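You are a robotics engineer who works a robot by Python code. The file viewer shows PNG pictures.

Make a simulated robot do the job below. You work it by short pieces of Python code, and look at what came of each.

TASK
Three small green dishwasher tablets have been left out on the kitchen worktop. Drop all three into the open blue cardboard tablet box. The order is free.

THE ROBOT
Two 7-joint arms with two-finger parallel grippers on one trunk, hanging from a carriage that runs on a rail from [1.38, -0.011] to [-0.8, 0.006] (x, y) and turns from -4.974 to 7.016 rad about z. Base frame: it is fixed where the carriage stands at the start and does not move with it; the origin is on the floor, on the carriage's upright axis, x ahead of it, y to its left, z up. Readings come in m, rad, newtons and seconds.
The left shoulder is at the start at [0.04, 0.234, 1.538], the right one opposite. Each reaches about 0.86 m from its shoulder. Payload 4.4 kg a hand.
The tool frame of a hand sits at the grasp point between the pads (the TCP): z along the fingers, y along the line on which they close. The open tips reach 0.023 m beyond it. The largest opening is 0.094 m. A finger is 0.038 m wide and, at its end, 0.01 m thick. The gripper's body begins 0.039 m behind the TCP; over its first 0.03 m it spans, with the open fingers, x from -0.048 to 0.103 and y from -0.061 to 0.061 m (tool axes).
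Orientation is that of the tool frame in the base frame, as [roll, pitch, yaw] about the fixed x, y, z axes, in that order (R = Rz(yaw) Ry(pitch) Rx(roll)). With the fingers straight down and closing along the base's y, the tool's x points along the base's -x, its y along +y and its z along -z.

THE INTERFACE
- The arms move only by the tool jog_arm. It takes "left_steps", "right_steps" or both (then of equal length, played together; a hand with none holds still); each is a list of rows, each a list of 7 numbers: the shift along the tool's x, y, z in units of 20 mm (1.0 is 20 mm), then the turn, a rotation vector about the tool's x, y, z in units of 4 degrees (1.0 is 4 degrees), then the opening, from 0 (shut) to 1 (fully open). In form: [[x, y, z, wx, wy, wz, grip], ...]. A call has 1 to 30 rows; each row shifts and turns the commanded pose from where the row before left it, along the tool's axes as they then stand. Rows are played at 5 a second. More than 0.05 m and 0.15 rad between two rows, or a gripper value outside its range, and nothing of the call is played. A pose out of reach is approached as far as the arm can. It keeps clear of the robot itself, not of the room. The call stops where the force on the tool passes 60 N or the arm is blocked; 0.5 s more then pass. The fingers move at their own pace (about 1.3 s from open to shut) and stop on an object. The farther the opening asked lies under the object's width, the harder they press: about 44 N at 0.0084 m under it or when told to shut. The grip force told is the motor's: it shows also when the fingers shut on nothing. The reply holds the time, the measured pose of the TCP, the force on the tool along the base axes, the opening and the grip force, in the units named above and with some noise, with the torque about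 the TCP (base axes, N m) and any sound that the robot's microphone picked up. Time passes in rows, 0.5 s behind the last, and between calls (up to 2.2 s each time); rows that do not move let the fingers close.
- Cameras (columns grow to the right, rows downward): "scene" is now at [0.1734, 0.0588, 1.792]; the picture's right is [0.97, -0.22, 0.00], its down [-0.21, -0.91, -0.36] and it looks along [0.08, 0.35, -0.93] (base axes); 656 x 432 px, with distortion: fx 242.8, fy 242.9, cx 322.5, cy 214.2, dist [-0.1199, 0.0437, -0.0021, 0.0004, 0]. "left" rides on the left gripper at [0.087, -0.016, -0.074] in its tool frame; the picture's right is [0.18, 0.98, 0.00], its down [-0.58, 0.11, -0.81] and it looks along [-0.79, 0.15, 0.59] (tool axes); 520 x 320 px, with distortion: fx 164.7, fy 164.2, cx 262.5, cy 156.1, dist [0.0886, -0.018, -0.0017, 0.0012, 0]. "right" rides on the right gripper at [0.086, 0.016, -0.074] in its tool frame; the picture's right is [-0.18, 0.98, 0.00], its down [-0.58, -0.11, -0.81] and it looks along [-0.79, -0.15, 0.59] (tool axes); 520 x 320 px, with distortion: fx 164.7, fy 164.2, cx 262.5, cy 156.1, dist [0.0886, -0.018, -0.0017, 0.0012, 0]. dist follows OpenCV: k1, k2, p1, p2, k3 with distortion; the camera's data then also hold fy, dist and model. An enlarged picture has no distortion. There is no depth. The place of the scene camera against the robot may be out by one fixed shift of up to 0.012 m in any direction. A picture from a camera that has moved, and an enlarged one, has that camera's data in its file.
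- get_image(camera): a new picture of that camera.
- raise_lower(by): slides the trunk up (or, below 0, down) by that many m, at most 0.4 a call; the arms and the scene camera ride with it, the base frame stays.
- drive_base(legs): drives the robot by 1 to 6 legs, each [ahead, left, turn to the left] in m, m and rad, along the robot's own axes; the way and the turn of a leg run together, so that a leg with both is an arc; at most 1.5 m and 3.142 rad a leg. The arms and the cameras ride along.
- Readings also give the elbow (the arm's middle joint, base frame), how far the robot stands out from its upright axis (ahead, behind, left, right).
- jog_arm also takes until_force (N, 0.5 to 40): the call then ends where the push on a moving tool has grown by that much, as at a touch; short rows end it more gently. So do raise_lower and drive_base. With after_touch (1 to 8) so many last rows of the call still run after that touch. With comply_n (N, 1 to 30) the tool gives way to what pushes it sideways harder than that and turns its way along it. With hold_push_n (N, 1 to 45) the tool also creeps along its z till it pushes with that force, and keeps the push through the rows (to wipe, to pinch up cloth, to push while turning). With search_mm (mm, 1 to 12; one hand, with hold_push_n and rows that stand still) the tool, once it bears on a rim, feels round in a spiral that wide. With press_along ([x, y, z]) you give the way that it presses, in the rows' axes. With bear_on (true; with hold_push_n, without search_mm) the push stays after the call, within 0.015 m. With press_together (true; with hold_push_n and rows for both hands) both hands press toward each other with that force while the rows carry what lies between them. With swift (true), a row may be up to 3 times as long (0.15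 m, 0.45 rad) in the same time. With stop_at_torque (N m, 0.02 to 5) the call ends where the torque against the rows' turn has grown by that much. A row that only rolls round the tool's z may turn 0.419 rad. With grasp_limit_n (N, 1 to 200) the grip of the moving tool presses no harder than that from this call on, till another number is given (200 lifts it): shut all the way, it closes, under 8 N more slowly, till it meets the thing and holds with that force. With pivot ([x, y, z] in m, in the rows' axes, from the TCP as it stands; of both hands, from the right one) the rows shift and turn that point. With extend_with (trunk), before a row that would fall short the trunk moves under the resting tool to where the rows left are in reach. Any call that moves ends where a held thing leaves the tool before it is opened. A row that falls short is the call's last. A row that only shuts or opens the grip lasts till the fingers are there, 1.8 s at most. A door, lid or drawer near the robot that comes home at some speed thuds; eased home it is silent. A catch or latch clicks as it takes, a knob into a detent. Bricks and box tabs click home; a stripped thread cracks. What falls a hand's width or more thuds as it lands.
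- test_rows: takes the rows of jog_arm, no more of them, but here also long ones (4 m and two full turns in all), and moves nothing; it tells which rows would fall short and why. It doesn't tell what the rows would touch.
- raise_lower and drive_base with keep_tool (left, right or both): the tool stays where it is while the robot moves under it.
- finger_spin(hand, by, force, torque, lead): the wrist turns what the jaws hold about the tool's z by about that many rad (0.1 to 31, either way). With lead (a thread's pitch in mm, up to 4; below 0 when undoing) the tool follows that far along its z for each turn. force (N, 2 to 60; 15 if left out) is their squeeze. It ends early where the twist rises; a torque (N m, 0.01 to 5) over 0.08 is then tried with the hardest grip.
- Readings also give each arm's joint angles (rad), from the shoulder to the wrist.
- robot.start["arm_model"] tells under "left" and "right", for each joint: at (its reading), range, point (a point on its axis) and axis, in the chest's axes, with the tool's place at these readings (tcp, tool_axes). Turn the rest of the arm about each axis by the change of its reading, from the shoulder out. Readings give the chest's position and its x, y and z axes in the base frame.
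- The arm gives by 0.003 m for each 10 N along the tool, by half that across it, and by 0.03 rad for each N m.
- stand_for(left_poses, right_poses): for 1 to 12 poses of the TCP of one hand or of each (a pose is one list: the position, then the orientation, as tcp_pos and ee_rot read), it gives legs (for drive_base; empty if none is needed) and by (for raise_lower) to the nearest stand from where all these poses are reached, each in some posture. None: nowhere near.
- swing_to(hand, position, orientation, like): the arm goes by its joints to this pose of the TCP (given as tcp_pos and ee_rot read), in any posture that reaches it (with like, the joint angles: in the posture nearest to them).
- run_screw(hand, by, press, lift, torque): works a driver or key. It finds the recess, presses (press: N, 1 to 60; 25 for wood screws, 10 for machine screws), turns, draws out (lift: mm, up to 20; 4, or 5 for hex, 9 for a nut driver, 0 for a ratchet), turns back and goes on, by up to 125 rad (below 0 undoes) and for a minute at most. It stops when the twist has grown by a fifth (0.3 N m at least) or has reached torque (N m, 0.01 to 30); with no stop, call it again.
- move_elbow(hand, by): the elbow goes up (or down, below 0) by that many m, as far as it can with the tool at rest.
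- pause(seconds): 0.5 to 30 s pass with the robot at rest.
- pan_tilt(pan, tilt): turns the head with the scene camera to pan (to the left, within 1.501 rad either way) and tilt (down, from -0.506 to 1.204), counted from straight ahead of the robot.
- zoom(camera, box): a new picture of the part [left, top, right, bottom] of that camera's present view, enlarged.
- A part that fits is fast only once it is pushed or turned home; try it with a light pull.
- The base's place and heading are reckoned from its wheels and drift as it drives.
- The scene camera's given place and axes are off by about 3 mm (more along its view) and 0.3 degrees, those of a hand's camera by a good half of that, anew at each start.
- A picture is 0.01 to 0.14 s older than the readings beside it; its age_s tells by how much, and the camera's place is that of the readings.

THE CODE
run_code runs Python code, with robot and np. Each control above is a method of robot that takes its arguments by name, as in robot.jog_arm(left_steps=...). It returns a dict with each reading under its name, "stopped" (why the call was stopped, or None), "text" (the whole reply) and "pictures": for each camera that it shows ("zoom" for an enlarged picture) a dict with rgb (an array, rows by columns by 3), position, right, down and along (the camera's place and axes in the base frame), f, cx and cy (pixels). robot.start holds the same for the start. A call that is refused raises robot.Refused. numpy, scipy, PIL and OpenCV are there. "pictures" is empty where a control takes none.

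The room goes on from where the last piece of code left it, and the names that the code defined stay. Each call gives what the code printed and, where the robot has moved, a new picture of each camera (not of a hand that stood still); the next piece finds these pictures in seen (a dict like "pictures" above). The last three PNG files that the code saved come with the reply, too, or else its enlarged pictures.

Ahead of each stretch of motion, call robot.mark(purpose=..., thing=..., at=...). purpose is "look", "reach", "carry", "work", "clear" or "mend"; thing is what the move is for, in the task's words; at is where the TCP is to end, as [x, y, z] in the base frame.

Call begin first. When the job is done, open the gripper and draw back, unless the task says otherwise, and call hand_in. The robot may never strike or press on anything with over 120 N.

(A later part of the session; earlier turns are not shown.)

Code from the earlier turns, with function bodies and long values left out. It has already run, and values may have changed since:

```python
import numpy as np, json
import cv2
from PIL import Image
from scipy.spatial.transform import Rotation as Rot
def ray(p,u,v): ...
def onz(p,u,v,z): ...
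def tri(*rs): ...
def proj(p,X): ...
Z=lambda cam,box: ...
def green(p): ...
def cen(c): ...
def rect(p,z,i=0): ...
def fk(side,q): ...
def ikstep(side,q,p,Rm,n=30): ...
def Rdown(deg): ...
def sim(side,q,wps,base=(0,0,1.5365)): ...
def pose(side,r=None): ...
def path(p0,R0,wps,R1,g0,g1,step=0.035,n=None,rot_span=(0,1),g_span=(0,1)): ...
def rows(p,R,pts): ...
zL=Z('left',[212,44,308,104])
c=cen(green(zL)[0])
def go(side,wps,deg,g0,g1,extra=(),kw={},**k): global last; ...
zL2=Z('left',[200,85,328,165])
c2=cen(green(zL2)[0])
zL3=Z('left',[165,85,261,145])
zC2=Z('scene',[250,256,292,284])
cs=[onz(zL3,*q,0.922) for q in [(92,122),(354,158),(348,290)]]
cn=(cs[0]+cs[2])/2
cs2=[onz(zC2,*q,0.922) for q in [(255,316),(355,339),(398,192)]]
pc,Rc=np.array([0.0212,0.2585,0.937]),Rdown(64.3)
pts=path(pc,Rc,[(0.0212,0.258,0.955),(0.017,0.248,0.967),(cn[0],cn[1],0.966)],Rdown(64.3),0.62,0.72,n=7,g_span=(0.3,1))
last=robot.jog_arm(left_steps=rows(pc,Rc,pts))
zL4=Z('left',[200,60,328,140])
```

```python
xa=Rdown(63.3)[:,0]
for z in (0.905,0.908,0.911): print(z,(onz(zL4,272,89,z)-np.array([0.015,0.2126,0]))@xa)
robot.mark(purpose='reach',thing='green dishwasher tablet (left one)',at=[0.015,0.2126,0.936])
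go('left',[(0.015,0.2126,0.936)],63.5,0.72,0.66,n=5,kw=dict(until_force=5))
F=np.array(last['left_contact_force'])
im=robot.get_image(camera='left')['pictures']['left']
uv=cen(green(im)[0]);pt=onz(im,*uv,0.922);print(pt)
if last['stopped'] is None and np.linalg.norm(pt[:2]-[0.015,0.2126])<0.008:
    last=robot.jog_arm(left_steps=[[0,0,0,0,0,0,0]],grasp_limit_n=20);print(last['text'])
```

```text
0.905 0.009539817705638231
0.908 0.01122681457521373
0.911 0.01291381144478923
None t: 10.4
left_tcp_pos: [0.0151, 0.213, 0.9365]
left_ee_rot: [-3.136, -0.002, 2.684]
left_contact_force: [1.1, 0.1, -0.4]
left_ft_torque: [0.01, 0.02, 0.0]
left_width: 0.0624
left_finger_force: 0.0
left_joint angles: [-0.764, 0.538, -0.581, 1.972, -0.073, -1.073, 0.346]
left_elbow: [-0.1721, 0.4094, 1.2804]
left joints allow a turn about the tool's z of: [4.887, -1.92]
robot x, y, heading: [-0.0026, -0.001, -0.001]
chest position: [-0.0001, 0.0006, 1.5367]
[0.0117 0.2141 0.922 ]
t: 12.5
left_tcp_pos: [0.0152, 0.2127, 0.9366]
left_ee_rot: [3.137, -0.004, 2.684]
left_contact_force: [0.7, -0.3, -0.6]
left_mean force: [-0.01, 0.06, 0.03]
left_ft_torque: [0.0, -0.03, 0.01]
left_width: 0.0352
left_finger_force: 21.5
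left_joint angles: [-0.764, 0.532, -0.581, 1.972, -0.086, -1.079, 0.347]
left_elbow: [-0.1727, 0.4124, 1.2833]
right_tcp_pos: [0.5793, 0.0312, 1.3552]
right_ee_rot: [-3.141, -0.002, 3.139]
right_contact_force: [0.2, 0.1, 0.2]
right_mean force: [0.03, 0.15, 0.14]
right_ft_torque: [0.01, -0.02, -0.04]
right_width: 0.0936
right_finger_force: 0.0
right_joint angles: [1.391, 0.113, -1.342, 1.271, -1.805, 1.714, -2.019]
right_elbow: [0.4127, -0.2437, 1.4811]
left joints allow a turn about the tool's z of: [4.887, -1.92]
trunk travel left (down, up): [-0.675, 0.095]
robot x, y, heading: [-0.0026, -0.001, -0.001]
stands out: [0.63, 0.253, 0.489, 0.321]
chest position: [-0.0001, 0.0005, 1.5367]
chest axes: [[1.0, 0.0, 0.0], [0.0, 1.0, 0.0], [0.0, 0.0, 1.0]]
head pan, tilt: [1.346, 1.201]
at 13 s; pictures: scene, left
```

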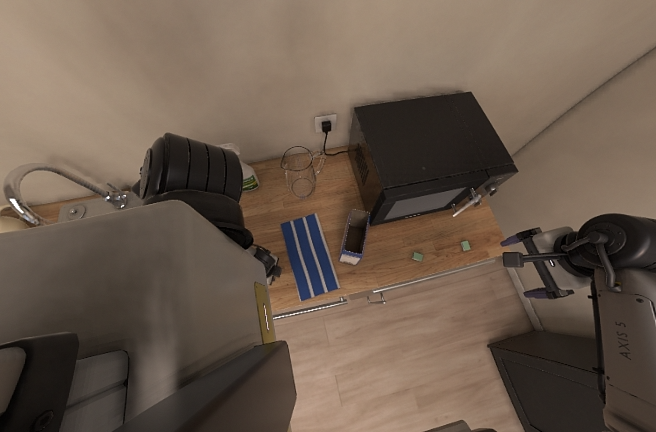

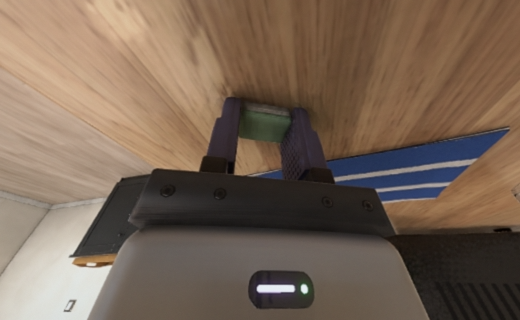

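```python
zb=Z('scene',[328,203,382,269])
bl,br=onz(zb,219,378,0.91),onz(zb,334,408,0.91);print(bl,br,np.linalg.norm(bl-br))
for z in (1.04,1.06,1.08):
    q=[onz(zb,*k,z) for k in [(311,41),(421,65),(372,334),(256,307)]];print(z,np.array(q)[:,:2].round(4).tolist(),np.mean(q,0))
p0,R0=pose('left')
pts=path(p0,R0,[(0.025,0.2135,0.985),(0.12,0.22,1.06),(0.235,0.23,1.122),(0.32,0.236,1.132)],Rdown(63.3),0,0)
rw=rows(p0,R0,pts)
for x,_,g in pts: print(x)
print(robot.test_rows(left_steps=rw)['text'])
```

```text
[0.2669 0.2034 0.91  ] [0.3246 0.1733 0.91  ] 0.06505447031779904
1.04 [[0.3416, 0.3386], [0.3926, 0.3134], [0.3296, 0.1861], [0.2789, 0.2111]] [0.3357 0.2623 1.04  ]
1.06 [[0.3371, 0.3312], [0.3868, 0.3066], [0.3254, 0.1827], [0.2761, 0.2071]] [0.3313 0.2569 1.06  ]
1.08 [[0.3326, 0.3237], [0.381, 0.2998], [0.3212, 0.1794], [0.2733, 0.203]] [0.327  0.2515 1.08  ]
[0.0155 0.2127 0.9418]
[0.0174 0.2129 0.9572]
[0.0233 0.2134 0.9802]
[0.0383 0.2144 1.0051]
[0.0646 0.2162 1.0264]
[0.0959 0.2183 1.0454]
[0.1253 0.2204 1.0635]
[0.1535 0.2228 1.0825]
[0.1825 0.2255 1.1008]
[0.2124 0.2281 1.1154]
[0.2434 0.2306 1.1236]
[0.2758 0.233  1.1288]
[0.3001 0.2347 1.1313]
[0.315  0.2357 1.132 ]
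[0.32  0.236 1.132]
every row is in reach
at 13 s; pictures: scene, 033_zoom.png
```

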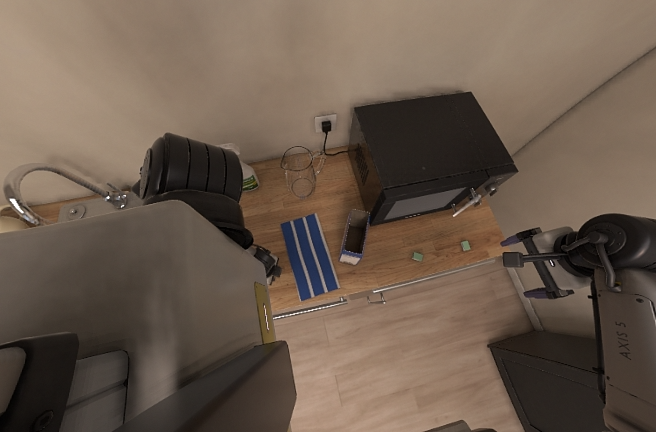

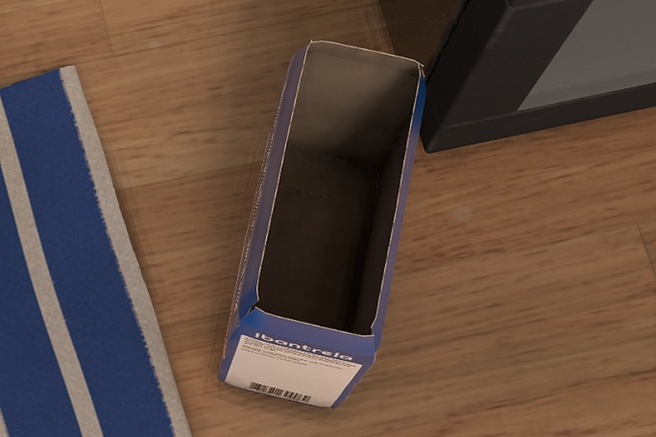

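```python
robot.mark(purpose='carry',thing='green dishwasher tablet (left one) to the blue tablet box',at=[0.324,0.243,1.06])
last=robot.jog_arm(left_steps=rw);print(last['text'])
zb2=Z('left',[130,20,390,180])
```

```text
t: 16.0
left_tcp_pos: [0.3194, 0.2359, 1.1334]
left_ee_rot: [-3.139, 0.0, 2.676]
left_contact_force: [-0.9, 0.1, -1.2]
left_ft_torque: [0.04, -0.01, -0.01]
left_width: 0.0355
left_finger_force: 21.1
left_joint angles: [0.023, 0.627, -0.487, 2.217, 0.586, -1.857, 0.286]
left_elbow: [0.0745, 0.4432, 1.2275]
right_tcp_pos: [0.5792, 0.031, 1.3553]
right_ee_rot: [-3.141, -0.002, 3.139]
right_contact_force: [0.7, 0.6, 0.2]
right_ft_torque: [0.02, 0.0, 0.04]
right_width: 0.0936
right_finger_force: 0.1
right_joint angles: [1.391, 0.113, -1.342, 1.271, -1.805, 1.714, -2.019]
right_elbow: [0.4127, -0.2437, 1.4811]
left joints allow a turn about the tool's z of: [3.84, -2.967]
trunk travel left (down, up): [-0.675, 0.095]
robot x, y, heading: [-0.0026, -0.001, -0.001]
stands out: [0.63, 0.094, 0.522, 0.321]
chest position: [-0.0002, 0.0004, 1.537]
chest axes: [[1.0, 0.0, -0.0001], [0.0, 1.0, -0.0001], [0.0001, 0.0001, 1.0]]
head pan, tilt: [1.346, 1.201]
at 16 s; pictures: scene, left, 037_zoom.png
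```

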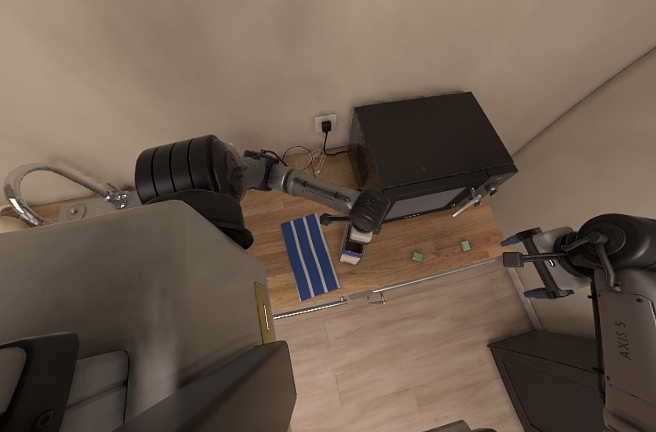

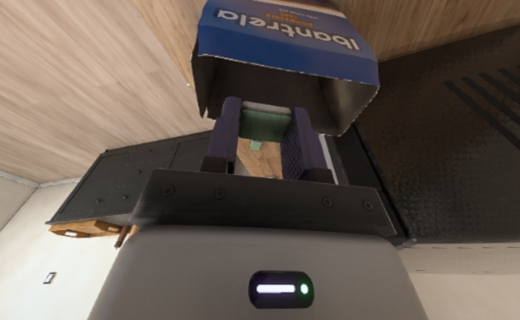

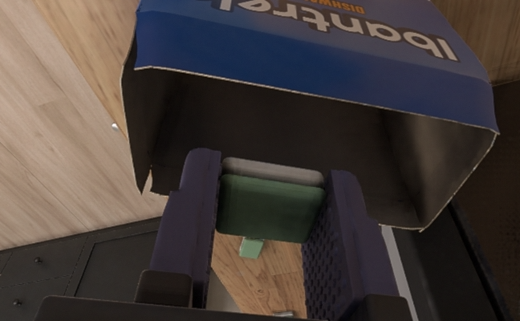

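```python
rim=[]
for a,b in [((137,68),(256,307)),((497,133),(311,41)),((422,230),(421,65)),((152,191),(372,334))]:
    x,e=tri(ray(zb2,*a),ray(zb,*b));print(x,e);rim.append(x)
rim=np.array(rim);zr=rim[:,2].mean()
h=np.array([onz(zb2,*a,zr) for a in [(137,68),(497,133),(422,230),(152,191)]]);print(h,h.mean(0))
p0,R0=pose('left');print((h-p0)@R0)
```

```text
[0.2735 0.203  1.0807] [np.float64(0.00029574493471523996), np.float64(0.00029574493471518705)]
[0.3309 0.3233 1.0862] [np.float64(0.0018183266611092506), np.float64(0.0018183266611091536)]
[0.3792 0.2996 1.0865] [np.float64(0.0018568457400162431), np.float64(0.0018568457400162457)]
[0.3217 0.1795 1.0819] [np.float64(0.0009364623802651555), np.float64(0.0009364623802653893)]
[[0.2728 0.2044 1.0838]
 [0.3327 0.3265 1.0838]
 [0.3832 0.3025 1.0838]
 [0.3213 0.1811 1.0838]] [0.3275 0.2536 1.0838]
[[ 0.0275 -0.0489  0.0497]
 [ 0.0288  0.0871  0.0493]
 [-0.0271  0.0883  0.0493]
 [-0.0263 -0.048   0.0497]]
at 16 s; pictures: none, as the robot has not moved
```

```python
BOX=np.array([0.3228,0.2440])
robot.mark(purpose='carry',thing='green dishwasher tablet (left one) into the blue tablet box',at=[BOX[0],BOX[1],1.076])
go('left',[(0.3222,0.2428,1.112),(BOX[0],BOX[1],1.076)],63.3,0,0,n=6)
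F=np.array(last['left_contact_force'])
if last['stopped'] is None and np.linalg.norm(F)<3.5 and last['left_width']>0.03:
    robot.mark(purpose='clear',thing='green dishwasher tablet (left one)',at=[BOX[0],BOX[1],1.076])
    last=robot.jog_arm(left_steps=[[0,0,0,0,0,0,0.5]]);print(last['text'])
```

```text
None t: 17.4
left_tcp_pos: [0.3242, 0.2436, 1.0746]
left_ee_rot: [-3.139, 0.001, 2.674]
left_contact_force: [0.8, 0.0, 0.1]
left_ft_torque: [-0.03, 0.03, 0.0]
left_width: 0.0355
left_finger_force: 21.2
left_joint angles: [-0.017, 0.621, -0.52, 2.066, 0.527, -1.688, 0.223]
left_elbow: [0.0602, 0.4407, 1.2261]
left joints allow a turn about the tool's z of: [3.84, -2.793]
robot x, y, heading: [-0.0026, -0.001, -0.001]
chest position: [-0.0001, 0.0004, 1.537]
t: 18.2
left_tcp_pos: [0.3237, 0.2448, 1.0747]
left_ee_rot: [-3.139, 0.001, 2.674]
left_contact_force: [0.4, -0.2, 0.4]
left_mean force: [0.15, -0.09, -0.26]
left_ft_torque: [-0.02, 0.0, 0.0]
left_width: 0.0474
left_finger_force: 0.0
left_joint angles: [-0.017, 0.623, -0.518, 2.066, 0.529, -1.688, 0.223]
left_elbow: [0.0624, 0.4386, 1.2238]
right_tcp_pos: [0.5793, 0.0312, 1.3552]
right_ee_rot: [-3.141, -0.002, 3.139]
right_contact_force: [-0.1, 0.6, -0.3]
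right_mean force: [-0.04, -0.15, -0.24]
right_ft_torque: [0.0, 0.01, 0.02]
right_width: 0.0936
right_finger_force: 0.0
right_joint angles: [1.391, 0.113, -1.342, 1.271, -1.805, 1.714, -2.019]
right_elbow: [0.4127, -0.2437, 1.4811]
left joints allow a turn about the tool's z of: [3.84, -2.793]
trunk travel left (down, up): [-0.675, 0.095]
robot x, y, heading: [-0.0026, -0.001, -0.001]
stands out: [0.63, 0.094, 0.521, 0.321]
chest position: [-0.0001, 0.0005, 1.537]
chest axes: [[1.0, 0.0, 0.0], [0.0, 1.0, 0.0], [0.0, 0.0, 1.0]]
head pan, tilt: [1.346, 1.201]
at 18 s; pictures: scene, left
```

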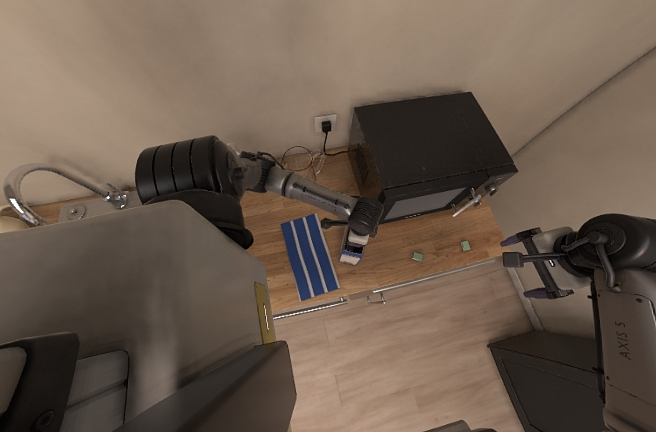

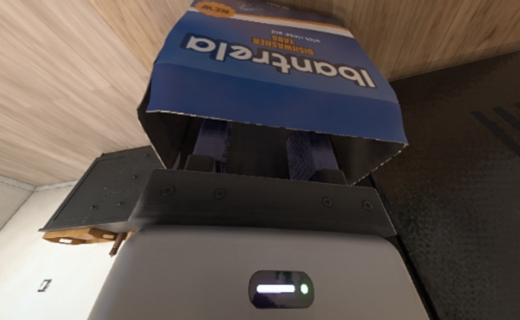

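```python
p0,R0=pose('left')
pts=path(p0,R0,[(0.322,0.245,1.122),(0.305,0.28,1.162),(0.272,0.36,1.182)],Rdown(63.3),0.5,0.9,g_span=(0.4,1))
rw=rows(p0,R0,pts)
for x,_,g in pts: print(x,round(g,2))
t=robot.test_rows(left_steps=rw)['text'];print(t)
if 'every row' in t:
    robot.mark(purpose='clear',thing='blue tablet box',at=[0.272,0.36,1.182])
    last=robot.jog_arm(left_steps=rw);print(last['text'])
    zb3=Z('scene',[328,203,382,269])
    Image.fromarray((255*(zb3['rgb']/255.)**0.55).astype(np.uint8)).save('box1.png')
```

```text
[0.3236 0.2448 1.0841] 0.5
[0.3228 0.2449 1.1099] 0.5
[0.3188 0.2505 1.137 ] 0.5
[0.3075 0.2745 1.1589] 0.57
[0.2968 0.2986 1.1701] 0.67
[0.2854 0.326  1.1784] 0.78
[0.2755 0.3511 1.1818] 0.87
[0.272 0.36  1.182] 0.9
every row is in reach
t: 20.5
left_tcp_pos: [0.2714, 0.3588, 1.1823]
left_ee_rot: [-3.139, 0.001, 2.674]
left_contact_force: [0.2, -0.2, 0.5]
left_ft_torque: [-0.02, 0.0, -0.01]
left_width: 0.0871
left_finger_force: 0.0
left_joint angles: [-0.3, 1.091, -0.161, 2.361, 0.911, -1.58, 0.284]
left_elbow: [0.0173, 0.5654, 1.3593]
right_tcp_pos: [0.5793, 0.0311, 1.3552]
right_ee_rot: [-3.141, -0.002, 3.139]
right_contact_force: [0.8, -0.1, 0.4]
right_ft_torque: [0.04, 0.0, 0.01]
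right_width: 0.0936
right_finger_force: 0.1
right_joint angles: [1.393, 0.113, -1.342, 1.271, -1.805, 1.714, -2.019]
right_elbow: [0.4127, -0.2437, 1.4811]
left joints allow a turn about the tool's z of: [3.491, -3.142]
trunk travel left (down, up): [-0.675, 0.095]
robot x, y, heading: [-0.0026, -0.001, -0.001]
stands out: [0.63, 0.094, 0.648, 0.321]
chest position: [-0.0001, 0.0005, 1.5364]
chest axes: [[1.0, 0.0, 0.0], [0.0, 1.0, 0.0], [0.0, 0.0, 1.0]]
head pan, tilt: [1.346, 1.201]
at 21 s; pictures: scene, left, box1.png
```

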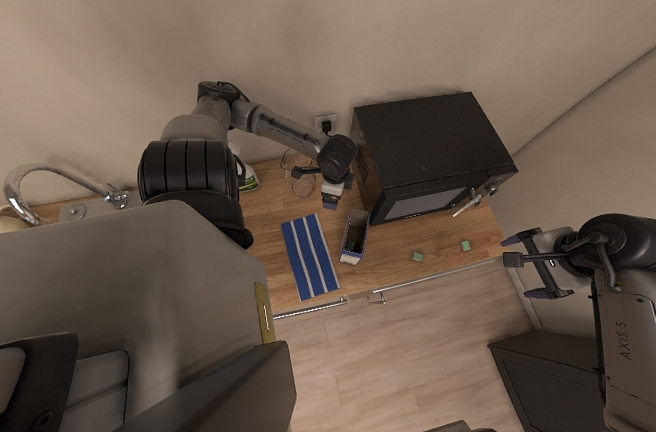

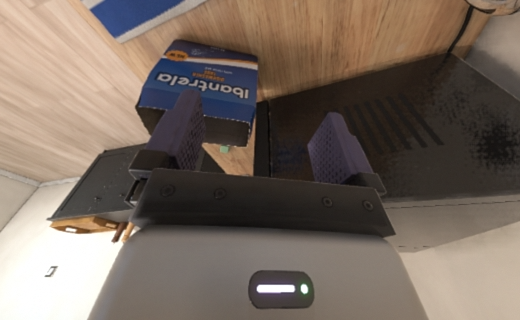

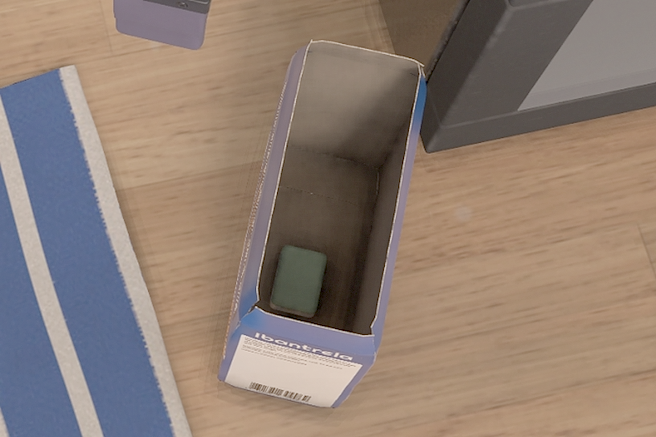

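```python
zA=Z('scene',[445,231,487,259]);zB=Z('scene',[397,243,439,271])
print('A',rect(zA,0.922),'B',rect(zB,0.922))
def P6(p,deg): return [float(v) for v in list(p)+list(Rot.from_matrix(Rdown(deg)).as_euler('xyz'))]
print(robot.stand_for(right_poses=[P6((0.753,0.142,0.936),87),P6((0.553,0.148,0.936),59),P6((0.323,0.244,1.135),63),P6((0.323,0.244,1.076),63)])['text'])
q=sim('right',last['right_joint angles'],[((0.545,0.105,1.11),62)])
for B in ((0.22,50),(0.22,60),(0.25,55)):
    qq=q.copy()
    for s in np.linspace(0,1,21):
        Rb=Rot.from_euler('z',B[1]*s,degrees=True).as_matrix();tb=np.array([B[0]*s,0,1.5365])
        qq,e=ikstep('right',qq,Rb.T@(np.array([0.545,0.105,1.11])-tb),Rb.T@Rdown(62))
    print(B,e,qq.round(2))
    sim('right',qq,[((0.553,0.148,0.936),59),((0.45,0.18,1.13),62),((0.323,0.244,1.135),63),((0.323,0.244,1.076),63),((0.5,0.15,1.13),70),((0.753,0.142,0.936),87)],(B[0],B[1],1.5365))
p0,R0=pose('right')
pts=path(p0,R0,[(0.545,0.105,1.11)],Rdown(62),1,0.62);rw=rows(p0,R0,pts)
print(len(rw),robot.test_rows(right_steps=rw)['text'])
```

```text
A (array([0.7533, 0.1418]), 34.6, 25.9, 86.7) B (array([0.5533, 0.1479]), 34.7, 25.1, -31.2)
legs: [[0.2297, -0.0018, 0.0], [0.0, 0.0, 0.524]]
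by: -0.2
right [0.545 0.105 1.11 ] 62 err 0.0000 q [ 1.05 -0.14 -1.49  0.85 -2.06  1.35 -1.62] elbow [ 0.359 -0.15   1.357]
(0.22, 50) 6.448609240321946e-07 [ 0.66  0.85 -1.46  2.23 -2.4   1.48 -0.39]
right [0.553 0.148 0.936] 59 err 0.0000 q [ 0.54  0.6  -1.51  1.62 -2.5   1.14 -0.52] elbow [ 0.676 -0.11   1.257]
right [0.45 0.18 1.13] 62 err 0.0000 q [ 0.68  0.5  -1.45  2.16 -2.4   1.7  -0.23] elbow [ 0.682 -0.049  1.271]
right [0.323 0.244 1.135] 63 err 0.0000 q [ 0.66  0.11 -1.51  1.95 -2.45  1.82 -0.1 ] elbow [0.582 0.052 1.242]
right [0.323 0.244 1.076] 63 err 0.0000 q [ 0.62  0.12 -1.57  1.82 -2.52  1.67 -0.16] elbow [0.576 0.037 1.23 ]
right [0.5  0.15 1.13] 70 err 0.0000 q [ 0.74  0.67 -1.49  2.21 -2.36  1.6  -0.41] elbow [ 0.721 -0.091  1.306]
right [0.753 0.142 0.936] 87 err 0.0000 q [ 0.74  0.71 -1.55  1.24 -2.07  0.9  -1.52] elbow [ 0.726 -0.104  1.312]
(0.22, 60) 1.184788419108952e-06 [ 0.57  1.01 -1.44  2.32 -2.46  1.41 -0.25]
right [0.553 0.148 0.936] 59 err 0.0000 q [ 0.47  0.74 -1.49  1.71 -2.54  1.09 -0.36] elbow [ 0.71  -0.079  1.272]
right [0.45 0.18 1.13] 62 err 0.0000 q [ 0.63  0.64 -1.43  2.26 -2.43  1.68 -0.1 ] elbow [ 0.711 -0.017  1.281]
right [0.323 0.244 1.135] 63 err 0.0000 q [ 0.64  0.23 -1.47  2.04 -2.45  1.82  0.02] elbow [0.603 0.085 1.241]
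right [0.323 0.244 1.076] 63 err 0.0000 q [ 0.6   0.24 -1.52  1.91 -2.53  1.67 -0.04] elbow [0.599 0.069 1.23 ]
right [0.5  0.15 1.13] 70 err 0.0000 q [ 0.67  0.83 -1.47  2.31 -2.4   1.55 -0.28] elbow [ 0.75  -0.059  1.321]
right [0.753 0.142 0.936] 87 err 0.0000 q [ 0.66  0.9  -1.56  1.37 -2.09  0.8  -1.37] elbow [ 0.76  -0.083  1.335]
(0.25, 55) 7.877267151213989e-07 [ 0.6   0.86 -1.47  2.3  -2.47  1.5  -0.26]
right [0.553 0.148 0.936] 59 err 0.0000 q [ 0.49  0.63 -1.52  1.69 -2.57  1.15 -0.38] elbow [ 0.713 -0.09   1.255]
right [0.45 0.18 1.13] 62 err 0.0000 q [ 0.63  0.5  -1.46  2.21 -2.45  1.74 -0.11] elbow [ 0.707 -0.02   1.261]
right [0.323 0.244 1.135] 63 err 0.0000 q [ 0.63  0.1  -1.5   1.96 -2.48  1.84 -0.02] elbow [0.597 0.077 1.233]
right [0.323 0.244 1.076] 63 err 0.0000 q [ 0.58  0.12 -1.56  1.83 -2.55  1.7  -0.07] elbow [0.594 0.061 1.223]
right [0.5  0.15 1.13] 70 err 0.0000 q [ 0.68  0.68 -1.5   2.28 -2.41  1.63 -0.28] elbow [ 0.751 -0.06   1.296]
right [0.753 0.142 0.936] 87 err 0.0000 q [ 0.7   0.81 -1.57  1.39 -2.15  0.87 -1.33] elbow [ 0.772 -0.097  1.321]
10 every row is in reach
at 21 s; pictures: scene, 046_zoom.png, 047_zoom.png
```

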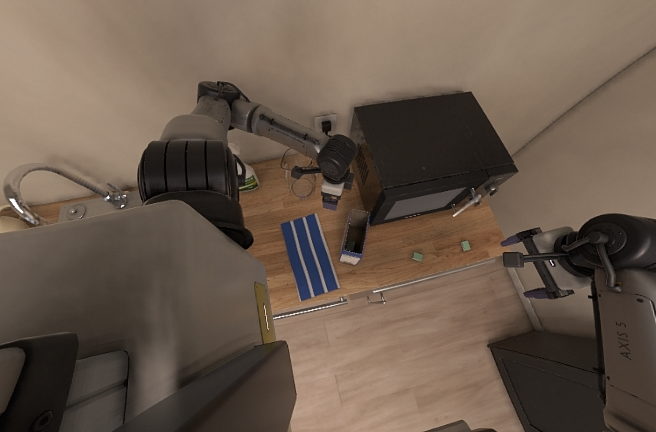

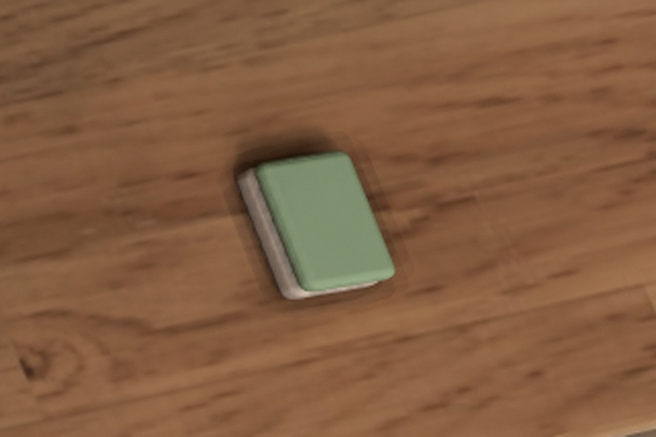

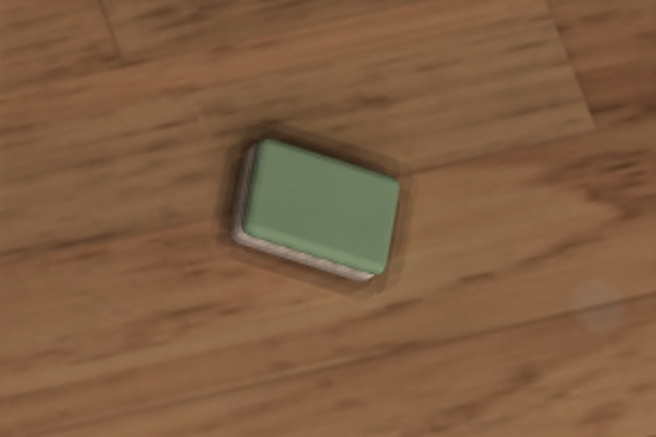

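```python
robot.mark(purpose='reach',thing='green dishwasher tablet (middle one)',at=[0.553,0.148,0.936])
last=robot.jog_arm(right_steps=rw);print(last['stopped'],last['right_tcp_pos'],last['right_elbow'])
if last['stopped'] is None:
    R1=robot.get_image(camera='right')['pictures']['right']
    uv=proj(R1,[0.553,0.148,0.922]);zB1=Z('right',[uv[0]-40,max(0,uv[1]-25),uv[0]+40,max(0,uv[1]-25)+50]);print(rect(zB1,0.922))
    last=robot.drive_base(legs=[[0.205,-0.107,0.96]],keep_tool='right');print(last['text'])
```

```text
None [0.5442, 0.1053, 1.1103] [0.3569, -0.1497, 1.3563]
(array([0.5553, 0.149 ]), 35.2, 25.5, -30.9)
t: 31.3
left_tcp_pos: [0.0824, 0.4261, 1.1828]
left_ee_rot: [-3.14, 0.0, -2.642]
left_contact_force: [0.7, -0.5, -0.5]
left_ft_torque: [-0.01, 0.01, -0.01]
left_width: 0.0853
left_finger_force: 0.0
left_joint angles: [-0.298, 1.089, -0.166, 2.358, 0.908, -1.58, 0.283]
left_elbow: [-0.2311, 0.331, 1.3604]
right_tcp_pos: [0.5445, 0.1091, 1.1095]
right_ee_rot: [3.138, -0.003, 2.667]
right_contact_force: [0.3, -0.7, 0.6]
right_ft_torque: [-0.02, 0.01, -0.02]
right_width: 0.0593
right_finger_force: 0.0
right_joint angles: [0.609, 0.916, -1.445, 2.269, -2.433, 1.449, -0.33]
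right_elbow: [0.7515, -0.1347, 1.3325]
trunk travel left (down, up): [-0.676, 0.094]
robot x, y, heading: [0.2213, 0.0009, 0.968]
stands out: [0.327, 0.094, 0.648, 0.582]
chest position: [0.2231, -0.0011, 1.5392]
chest axes: [[0.5668, 0.8238, 0.0], [-0.8238, 0.5668, -0.0001], [0.0, 0.0, 1.0]]
head pan, tilt: [1.346, 1.201]
at 31 s; pictures: scene, right, left, 053_zoom.png
```

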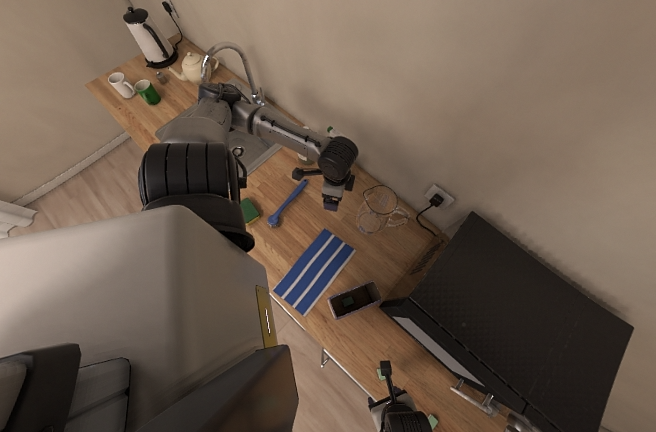

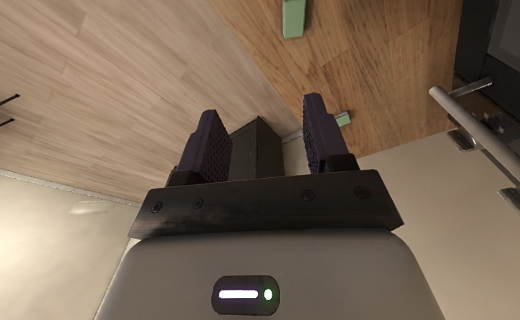

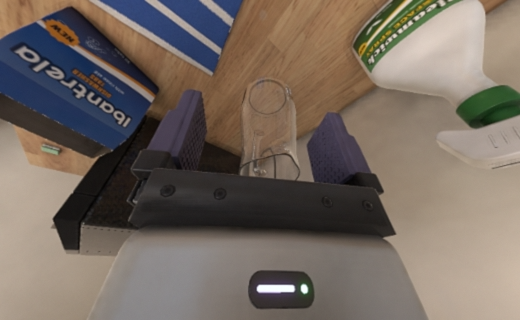

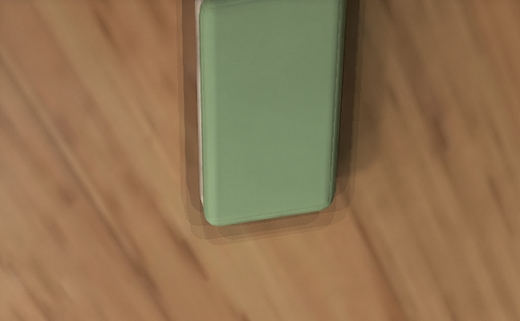

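```python
zs=Z('scene',[215,160,325,250])
zbx=Z('scene',[320,270,392,330])
R2=seen['right']
zB2=Z('right',[254,0,334,50]);print(rect(zB2,0.922))
zA2=Z('right',[320,100,368,135]);print(rect(zA2,0.922))
Image.fromarray(zs['rgb']).save('s.png');Image.fromarray((255*(zbx['rgb']/255.)**0.55).astype(np.uint8)).save('box2.png')
```

```text
(array([0.5559, 0.1496]), 35.9, 25.5, -30.8)
(array([0.7604, 0.1502]), 28.1, 23.2, -2.9)
at 31 s; pictures: s.png, box2.png
```

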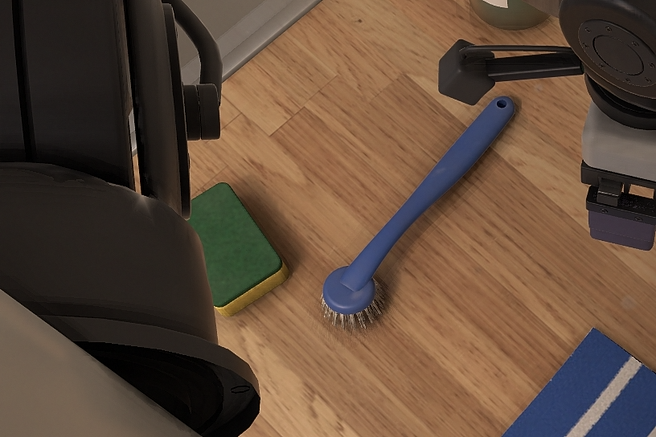

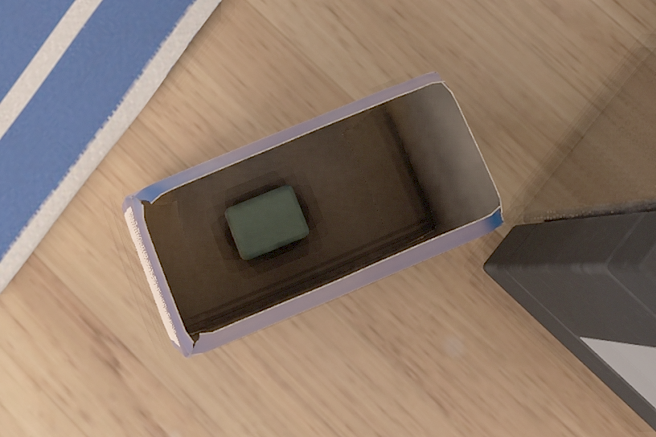

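```python
q=np.array([onz(zbx,*k,1.084) for k in [(142,203),(443,83),(501,207),(194,337)]]);print(q,q.mean(0))
robot.mark(purpose='reach',thing='green dishwasher tablet (middle one)',at=[0.5555,0.1494,0.936])
go('right',[(0.553,0.142,1.02),(0.5555,0.1494,0.964)],59.1,0.62,0.62,n=8)
im=robot.get_image(camera='right')['pictures']['right']
zB3=Z('right',[200,55,328,135])
for z in (0.92,0.922,0.925): print(z,rect(zB3,z))
```

```text
[[0.2737 0.2045 1.084 ]
 [0.3341 0.3238 1.084 ]
 [0.3814 0.3014 1.084 ]
 [0.3219 0.1814 1.084 ]] [0.3278 0.2528 1.084 ]
None t: 33.4
right_tcp_pos: [0.5561, 0.1484, 0.9633]
right_ee_rot: [-3.139, 0.003, 2.605]
right_contact_force: [0.2, 0.1, 0.6]
right_ft_torque: [0.02, 0.0, 0.01]
right_width: 0.0593
right_finger_force: 0.0
right_joint angles: [0.513, 0.707, -1.473, 1.754, -2.508, 1.178, -0.431]
right_elbow: [0.7084, -0.1011, 1.2738]
right joints allow a turn about the tool's z of: [4.014, -3.316]
robot x, y, heading: [0.2214, 0.0009, 0.968]
chest position: [0.2231, -0.0011, 1.5392]
0.92 (array([0.5682, 0.1392]), 25.7, 13.3, 51.0)
0.922 (array([0.5669, 0.1404]), 25.3, 13.1, 51.0)
0.925 (array([0.5649, 0.1421]), 24.7, 12.7, 51.0)
at 33 s; pictures: scene, right, 062_zoom.png
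```

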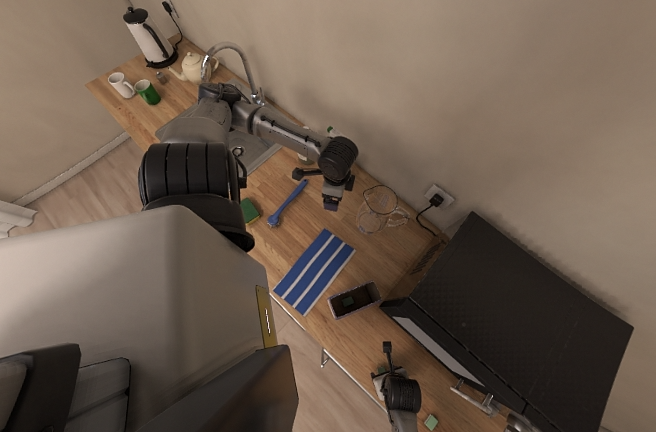

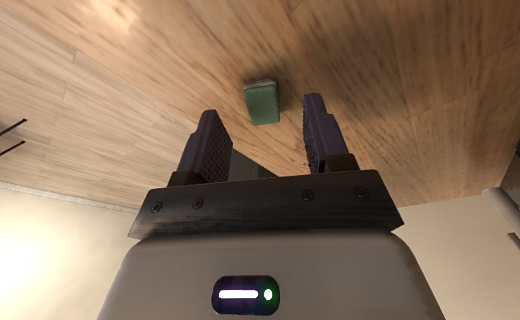

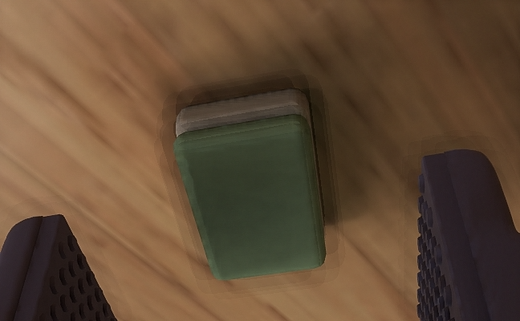

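```python
def green(p):
    a=cv2.GaussianBlur(p['rgb'],(3,3),0).astype(float)
    m=((a[...,1]>a[...,0]*1.05+1)&(a[...,1]>a[...,2]*1.08+1)&(a[...,1]>25)).astype(np.uint8)
    m=cv2.morphologyEx(m,cv2.MORPH_OPEN,np.ones((3,3),np.uint8))
    cs,_=cv2.findContours(m,cv2.RETR_EXTERNAL,cv2.CHAIN_APPROX_NONE)
    return sorted(cs,key=cv2.contourArea,reverse=True)
r=rect(zB3,0.922);print(r)
def grab(side,c,deg,g0,g1,box):
    global last
    go(side,[(c[0],c[1],0.936)],deg,g0,g1,n=5,kw=dict(until_force=5))
    im=Z(side,box);pt=rect(im,0.922);print('seen',pt)
    if last['stopped'] is None and np.linalg.norm(pt[0]-c)<0.008:
        last=robot.jog_arm(**{side+'_steps':[[0,0,0,0,0,0,0]]},grasp_limit_n=20)
        print(last['stopped'],last[side+'_width'],last[side+'_finger_force'],last[side+'_contact_force'],last[side+'_tcp_pos'])
if np.linalg.norm(r[0]-[0.5555,0.1494])<0.005:
    grab('right',r[0],59.1,0.62,0.55,[200,80,328,160])
```

```text
(array([0.5556, 0.1475]), 37.5, 24.9, -31.0)
None t: 35.2
right_tcp_pos: [0.5541, 0.1481, 0.9376]
right_ee_rot: [3.14, -0.003, 2.599]
right_contact_force: [-0.9, -0.3, 0.4]
right_ft_torque: [-0.02, -0.01, 0.04]
right_width: 0.0512
right_finger_force: 0.1
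right_joint angles: [0.487, 0.672, -1.478, 1.662, -2.529, 1.114, -0.442]
right_elbow: [0.6948, -0.0976, 1.265]
right joints allow a turn about the tool's z of: [4.014, -3.316]
robot x, y, heading: [0.2214, 0.0009, 0.968]
chest position: [0.2231, -0.001, 1.5392]
seen (array([0.5551, 0.1474]), 38.1, 24.4, -31.1)
None 0.0258 17.2 [-0.5, 0.0, 0.1] [0.5541, 0.148, 0.9376]
at 37 s; pictures: scene, right, 065_zoom.png
```

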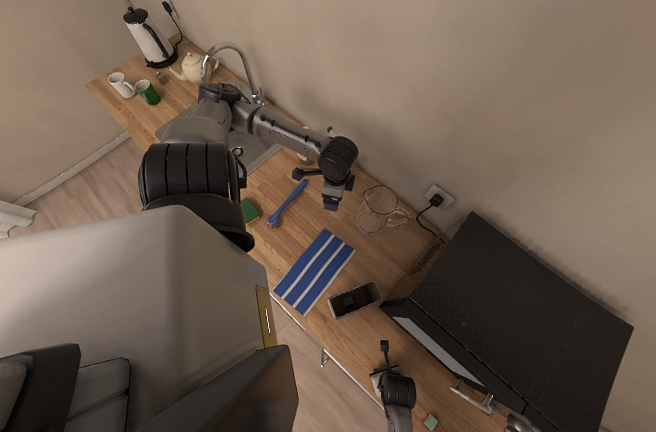

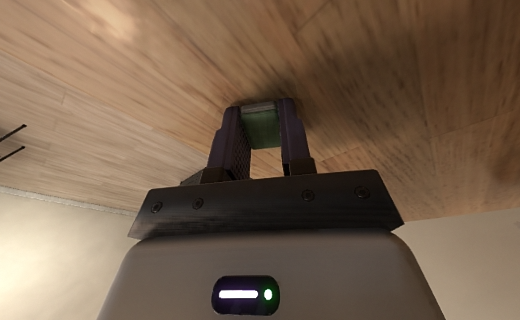

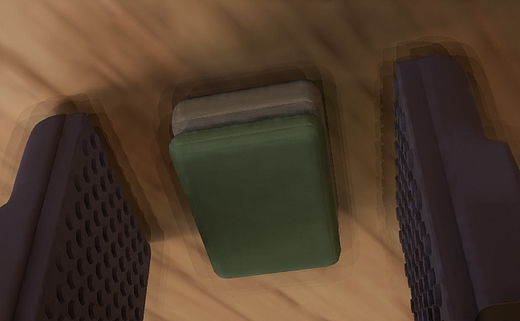

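```python
p0,R0=pose('right')
pts=path(p0,R0,[(0.548,0.144,0.98),(0.51,0.14,1.05),(0.44,0.17,1.115),(0.37,0.21,1.135),(0.3225,0.2425,1.128)],Rdown(63.3),0,0)
rw=rows(p0,R0,pts)
t=robot.test_rows(right_steps=rw)['text'];print(len(rw),t)
if 'every row' in t:
    robot.mark(purpose='carry',thing='green dishwasher tablet (middle one) to the blue tablet box',at=[0.323,0.244,1.076])
    last=robot.jog_arm(right_steps=rw);print(last['text'])
    zr3=Z('right',[130,20,390,180])
```

```text
14 every row is in reach
t: 40.5
left_tcp_pos: [0.0823, 0.4263, 1.1829]
left_ee_rot: [-3.14, 0.0, -2.642]
left_contact_force: [0.4, -0.4, 0.1]
left_ft_torque: [0.03, 0.03, 0.0]
left_width: 0.0853
left_finger_force: 0.1
left_joint angles: [-0.298, 1.089, -0.166, 2.358, 0.908, -1.58, 0.283]
left_elbow: [-0.2311, 0.331, 1.3604]
right_tcp_pos: [0.3223, 0.2426, 1.126]
right_ee_rot: [3.141, 0.001, 2.675]
right_contact_force: [-0.9, -0.3, -0.2]
right_ft_torque: [-0.03, 0.01, 0.0]
right_width: 0.0251
right_finger_force: 17.2
right_joint angles: [0.775, 0.169, -1.63, 1.97, -2.372, 1.698, 0.066]
right_elbow: [0.6145, 0.0974, 1.269]
right joints allow a turn about the tool's z of: [3.491, -3.665]
trunk travel left (down, up): [-0.676, 0.094]
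robot x, y, heading: [0.2214, 0.001, 0.968]
stands out: [0.377, 0.094, 0.648, 0.33]
chest position: [0.223, -0.001, 1.5395]
chest axes: [[0.5668, 0.8239, 0.0], [-0.8239, 0.5668, 0.0001], [0.0001, 0.0, 1.0]]
head pan, tilt: [1.346, 1.201]
at 41 s; pictures: scene, right, 070_zoom.png
```

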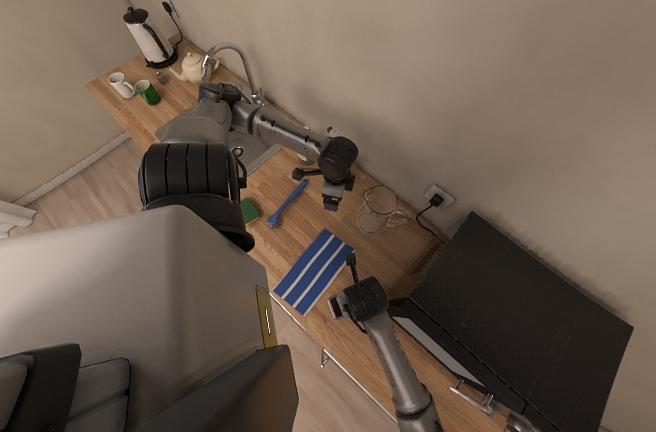

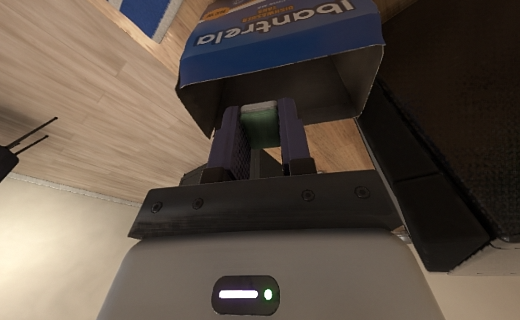

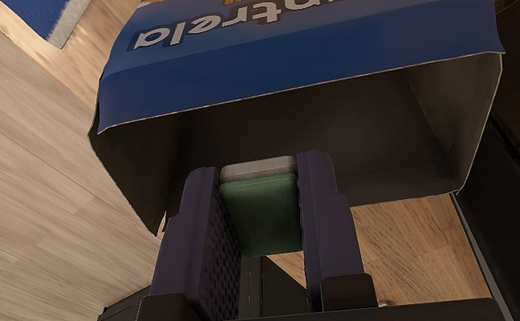

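```python
h=np.array([onz(zr3,*a,1.084) for a in [(99,133),(503,52),(458,192),(163,232)]]);print(h,h.mean(0))
p0,R0=pose('right');loc=(h-p0)@R0;print(loc)
BOX=h.mean(0)[:2]-0.011*Rdown(63.3)[:2,1];print(BOX)
assert np.linalg.norm(BOX-[0.3228,0.244])<0.005
def drop(name,g):
    global last
    go('right',[(BOX[0],BOX[1],1.076)],63.3,0,0,n=5)
    F=np.array(last['right_contact_force'])
    if last['stopped'] is None and np.linalg.norm(F)<3.5 and last['right_width']>0.02:
        robot.mark(purpose='clear',thing=name,at=[BOX[0],BOX[1],1.076])
        last=robot.jog_arm(right_steps=[[0,0,0,0,0,0,g]]);print(last['text'])
drop('green dishwasher tablet (middle one)',0.45)
```

```text
[[0.2716 0.2022 1.084 ]
 [0.332  0.3264 1.084 ]
 [0.3832 0.3016 1.084 ]
 [0.3213 0.1779 1.084 ]] [0.327 0.252 1.084]
[[ 0.0271 -0.0589  0.0419]
 [ 0.0291  0.0792  0.042 ]
 [-0.0278  0.0801  0.0421]
 [-0.0282 -0.0583  0.042 ]]
[0.3221 0.2422]
None t: 42.0
right_tcp_pos: [0.3219, 0.2417, 1.0752]
right_ee_rot: [3.141, 0.003, 2.675]
right_contact_force: [-0.8, -0.7, -0.1]
right_ft_torque: [-0.01, 0.0, -0.02]
right_width: 0.0251
right_finger_force: 17.2
right_joint angles: [0.731, 0.175, -1.682, 1.855, -2.435, 1.585, 0.019]
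right_elbow: [0.6068, 0.0798, 1.2589]
right joints allow a turn about the tool's z of: [3.491, -3.665]
robot x, y, heading: [0.2214, 0.0009, 0.968]
chest position: [0.2231, -0.001, 1.5395]
t: 42.7
left_tcp_pos: [0.0824, 0.4262, 1.1829]
left_ee_rot: [-3.14, 0.0, -2.642]
left_contact_force: [0.5, -0.2, -0.4]
left_mean force: [0.12, -0.25, 0.11]
left_ft_torque: [0.01, 0.02, 0.03]
left_width: 0.0853
left_finger_force: 0.0
left_joint angles: [-0.298, 1.089, -0.166, 2.358, 0.908, -1.58, 0.283]
left_elbow: [-0.2298, 0.3346, 1.3584]
right_tcp_pos: [0.3219, 0.2418, 1.0752]
right_ee_rot: [3.141, 0.003, 2.675]
right_contact_force: [0.1, 0.0, -0.4]
right_mean force: [0.03, -0.11, -0.18]
right_ft_torque: [0.01, -0.03, 0.0]
right_width: 0.0424
right_finger_force: 0.0
right_joint angles: [0.731, 0.175, -1.682, 1.855, -2.435, 1.585, 0.019]
right_elbow: [0.6068, 0.0798, 1.2589]
right joints allow a turn about the tool's z of: [3.491, -3.665]
trunk travel left (down, up): [-0.676, 0.094]
robot x, y, heading: [0.2214, 0.0009, 0.968]
stands out: [0.362, 0.094, 0.648, 0.329]
chest position: [0.2231, -0.0011, 1.5395]
chest axes: [[0.5668, 0.8239, 0.0], [-0.8239, 0.5668, 0.0], [0.0, 0.0, 1.0]]
head pan, tilt: [1.346, 1.201]
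heard: thud
at 43 s; pictures: scene, right
```

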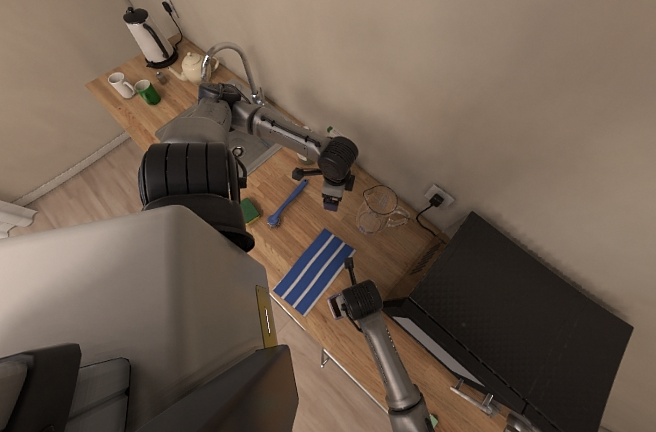

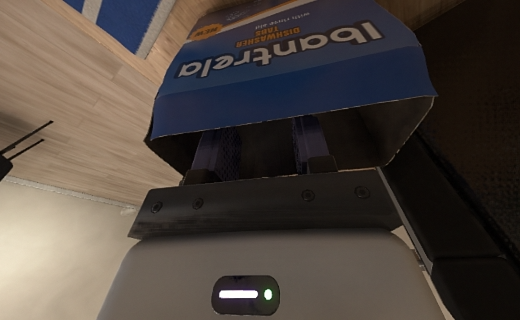

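```python
p0,R0=pose('right')
pts=path(p0,R0,[(0.324,0.241,1.118),(0.37,0.21,1.135),(0.46,0.165,1.118),(0.62,0.135,1.06),(0.73,0.137,1.005),(0.755,0.143,0.966)],Rdown(86.7),0.45,0.68,rot_span=(0.25,0.8),g_span=(0.2,0.7))
rw=rows(p0,R0,pts)
for x,_,g in pts: print(x,round(g,2))
t=robot.test_rows(right_steps=rw)['text'];print(len(rw),t)
if 'every row' in t:
    robot.mark(purpose='reach',thing='green dishwasher tablet (far one)',at=[0.755,0.143,0.936])
    last=robot.jog_arm(right_steps=rw);print(last['text'])
    zA3=Z('right',[200,55,328,135]);rA=rect(zA3,0.922);print(rA)
    zbx=Z('scene',[320,270,392,330])
    Image.fromarray(zA3['rgb']).save('a.png');Image.fromarray((255*(zbx['rgb']/255.)**0.55).astype(np.uint8)).save('box3.png')
```

```text
[0.3219 0.2418 1.0797] 0.45
[0.3222 0.2417 1.0927] 0.45
[0.3231 0.2414 1.1105] 0.45
[0.3287 0.2379 1.1238] 0.45
[0.3572 0.2181 1.1338] 0.45
[0.387  0.1999 1.134 ] 0.46
[0.4166 0.1833 1.1287] 0.49
[0.4469 0.1694 1.1212] 0.52
[0.4775 0.16   1.1135] 0.55
[0.5086 0.1517 1.1038] 0.57
[0.5401 0.1444 1.0926] 0.6
[0.5716 0.1387 1.0802] 0.63
[0.6029 0.1355 1.0673] 0.66
[0.634  0.135  1.0543] 0.68
[0.6667 0.1353 1.0412] 0.68
[0.6984 0.1359 1.0266] 0.68
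[0.7238 0.1367 1.0104] 0.68
[0.7393 0.1382 0.9941] 0.68
[0.7485 0.1407 0.979 ] 0.68
[0.7535 0.1424 0.9693] 0.68
[0.755 0.143 0.966] 0.68
21 every row is in reach
t: 47.4
left_tcp_pos: [0.0824, 0.4262, 1.1829]
left_ee_rot: [-3.14, 0.0, -2.642]
left_contact_force: [0.6, 0.6, 0.1]
left_ft_torque: [0.01, -0.01, 0.0]
left_width: 0.0853
left_finger_force: 0.1
left_joint angles: [-0.298, 1.089, -0.166, 2.358, 0.908, -1.58, 0.283]
left_elbow: [-0.2298, 0.3346, 1.3584]
right_tcp_pos: [0.7559, 0.1443, 0.9658]
right_ee_rot: [3.138, -0.002, 3.083]
right_contact_force: [0.5, -0.8, 0.2]
right_ft_torque: [0.01, 0.0, 0.01]
right_width: 0.0637
right_finger_force: 0.1
right_joint angles: [0.846, 0.862, -1.728, 1.415, -2.033, 0.827, -1.34]
right_elbow: [0.7677, -0.0894, 1.3575]
right joints allow a turn about the tool's z of: [5.061, -1.745]
trunk travel left (down, up): [-0.676, 0.094]
robot x, y, heading: [0.2214, 0.0009, 0.968]
stands out: [0.48, 0.094, 0.648, 0.572]
chest position: [0.223, -0.0011, 1.5395]
chest axes: [[0.5668, 0.8239, 0.0], [-0.8239, 0.5668, 0.0], [0.0, 0.0, 1.0]]
head pan, tilt: [1.346, 1.201]
(array([0.7607, 0.1423]), 35.6, 27.3, 86.8)
at 47 s; pictures: scene, right, a.png, box3.png
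```

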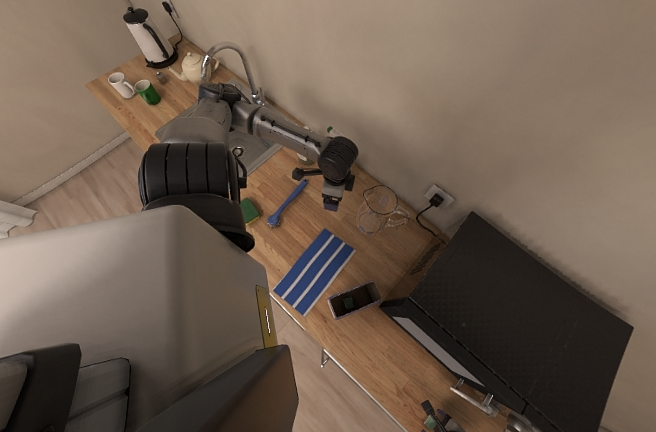

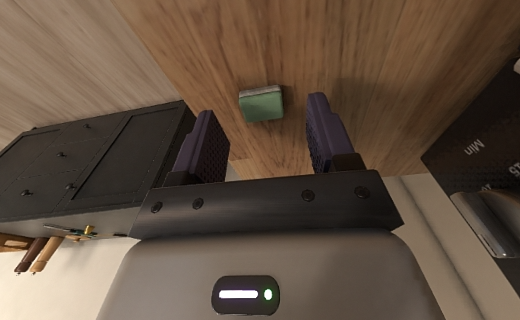

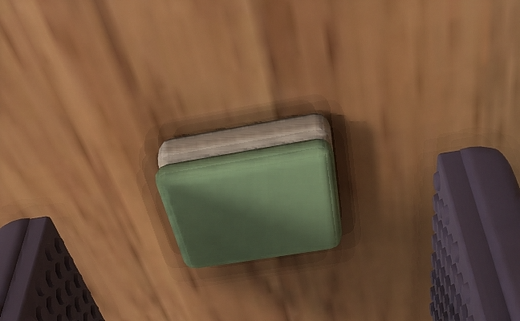

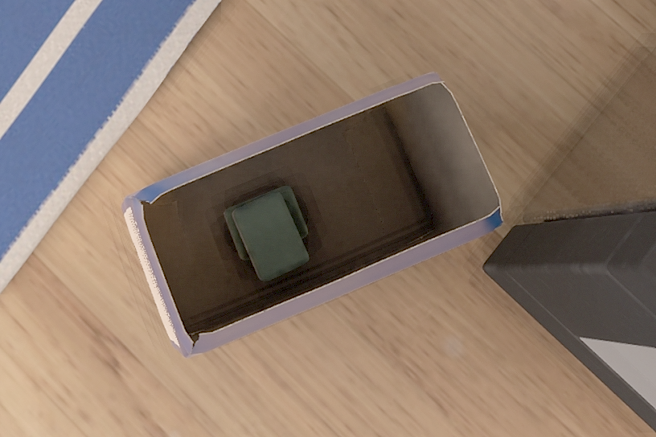

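```python
robot.mark(purpose='reach',thing='green dishwasher tablet (far one)',at=[float(rA[0][0]),float(rA[0][1]),0.936])
grab('right',rA[0],86.8,0.68,0.63,[200,80,328,160])
```

```text
None t: 49.4
right_tcp_pos: [0.7605, 0.1415, 0.9374]
right_ee_rot: [-3.14, 0.004, 3.092]
right_contact_force: [0.2, -0.4, 0.8]
right_ft_torque: [-0.03, 0.02, -0.03]
right_width: 0.0609
right_finger_force: 0.1
right_joint angles: [0.806, 0.808, -1.73, 1.299, -2.012, 0.778, -1.4]
right_elbow: [0.7604, -0.081, 1.3438]
right joints allow a turn about the tool's z of: [5.061, -1.745]
robot x, y, heading: [0.2214, 0.0009, 0.968]
chest position: [0.2231, -0.001, 1.5395]
seen (array([0.7598, 0.1434]), 35.4, 27.8, 86.8)
None 0.0354 16.9 [-0.7, 0.5, 0.6] [0.7607, 0.1415, 0.9375]
at 51 s; pictures: scene, right, 081_zoom.png
```

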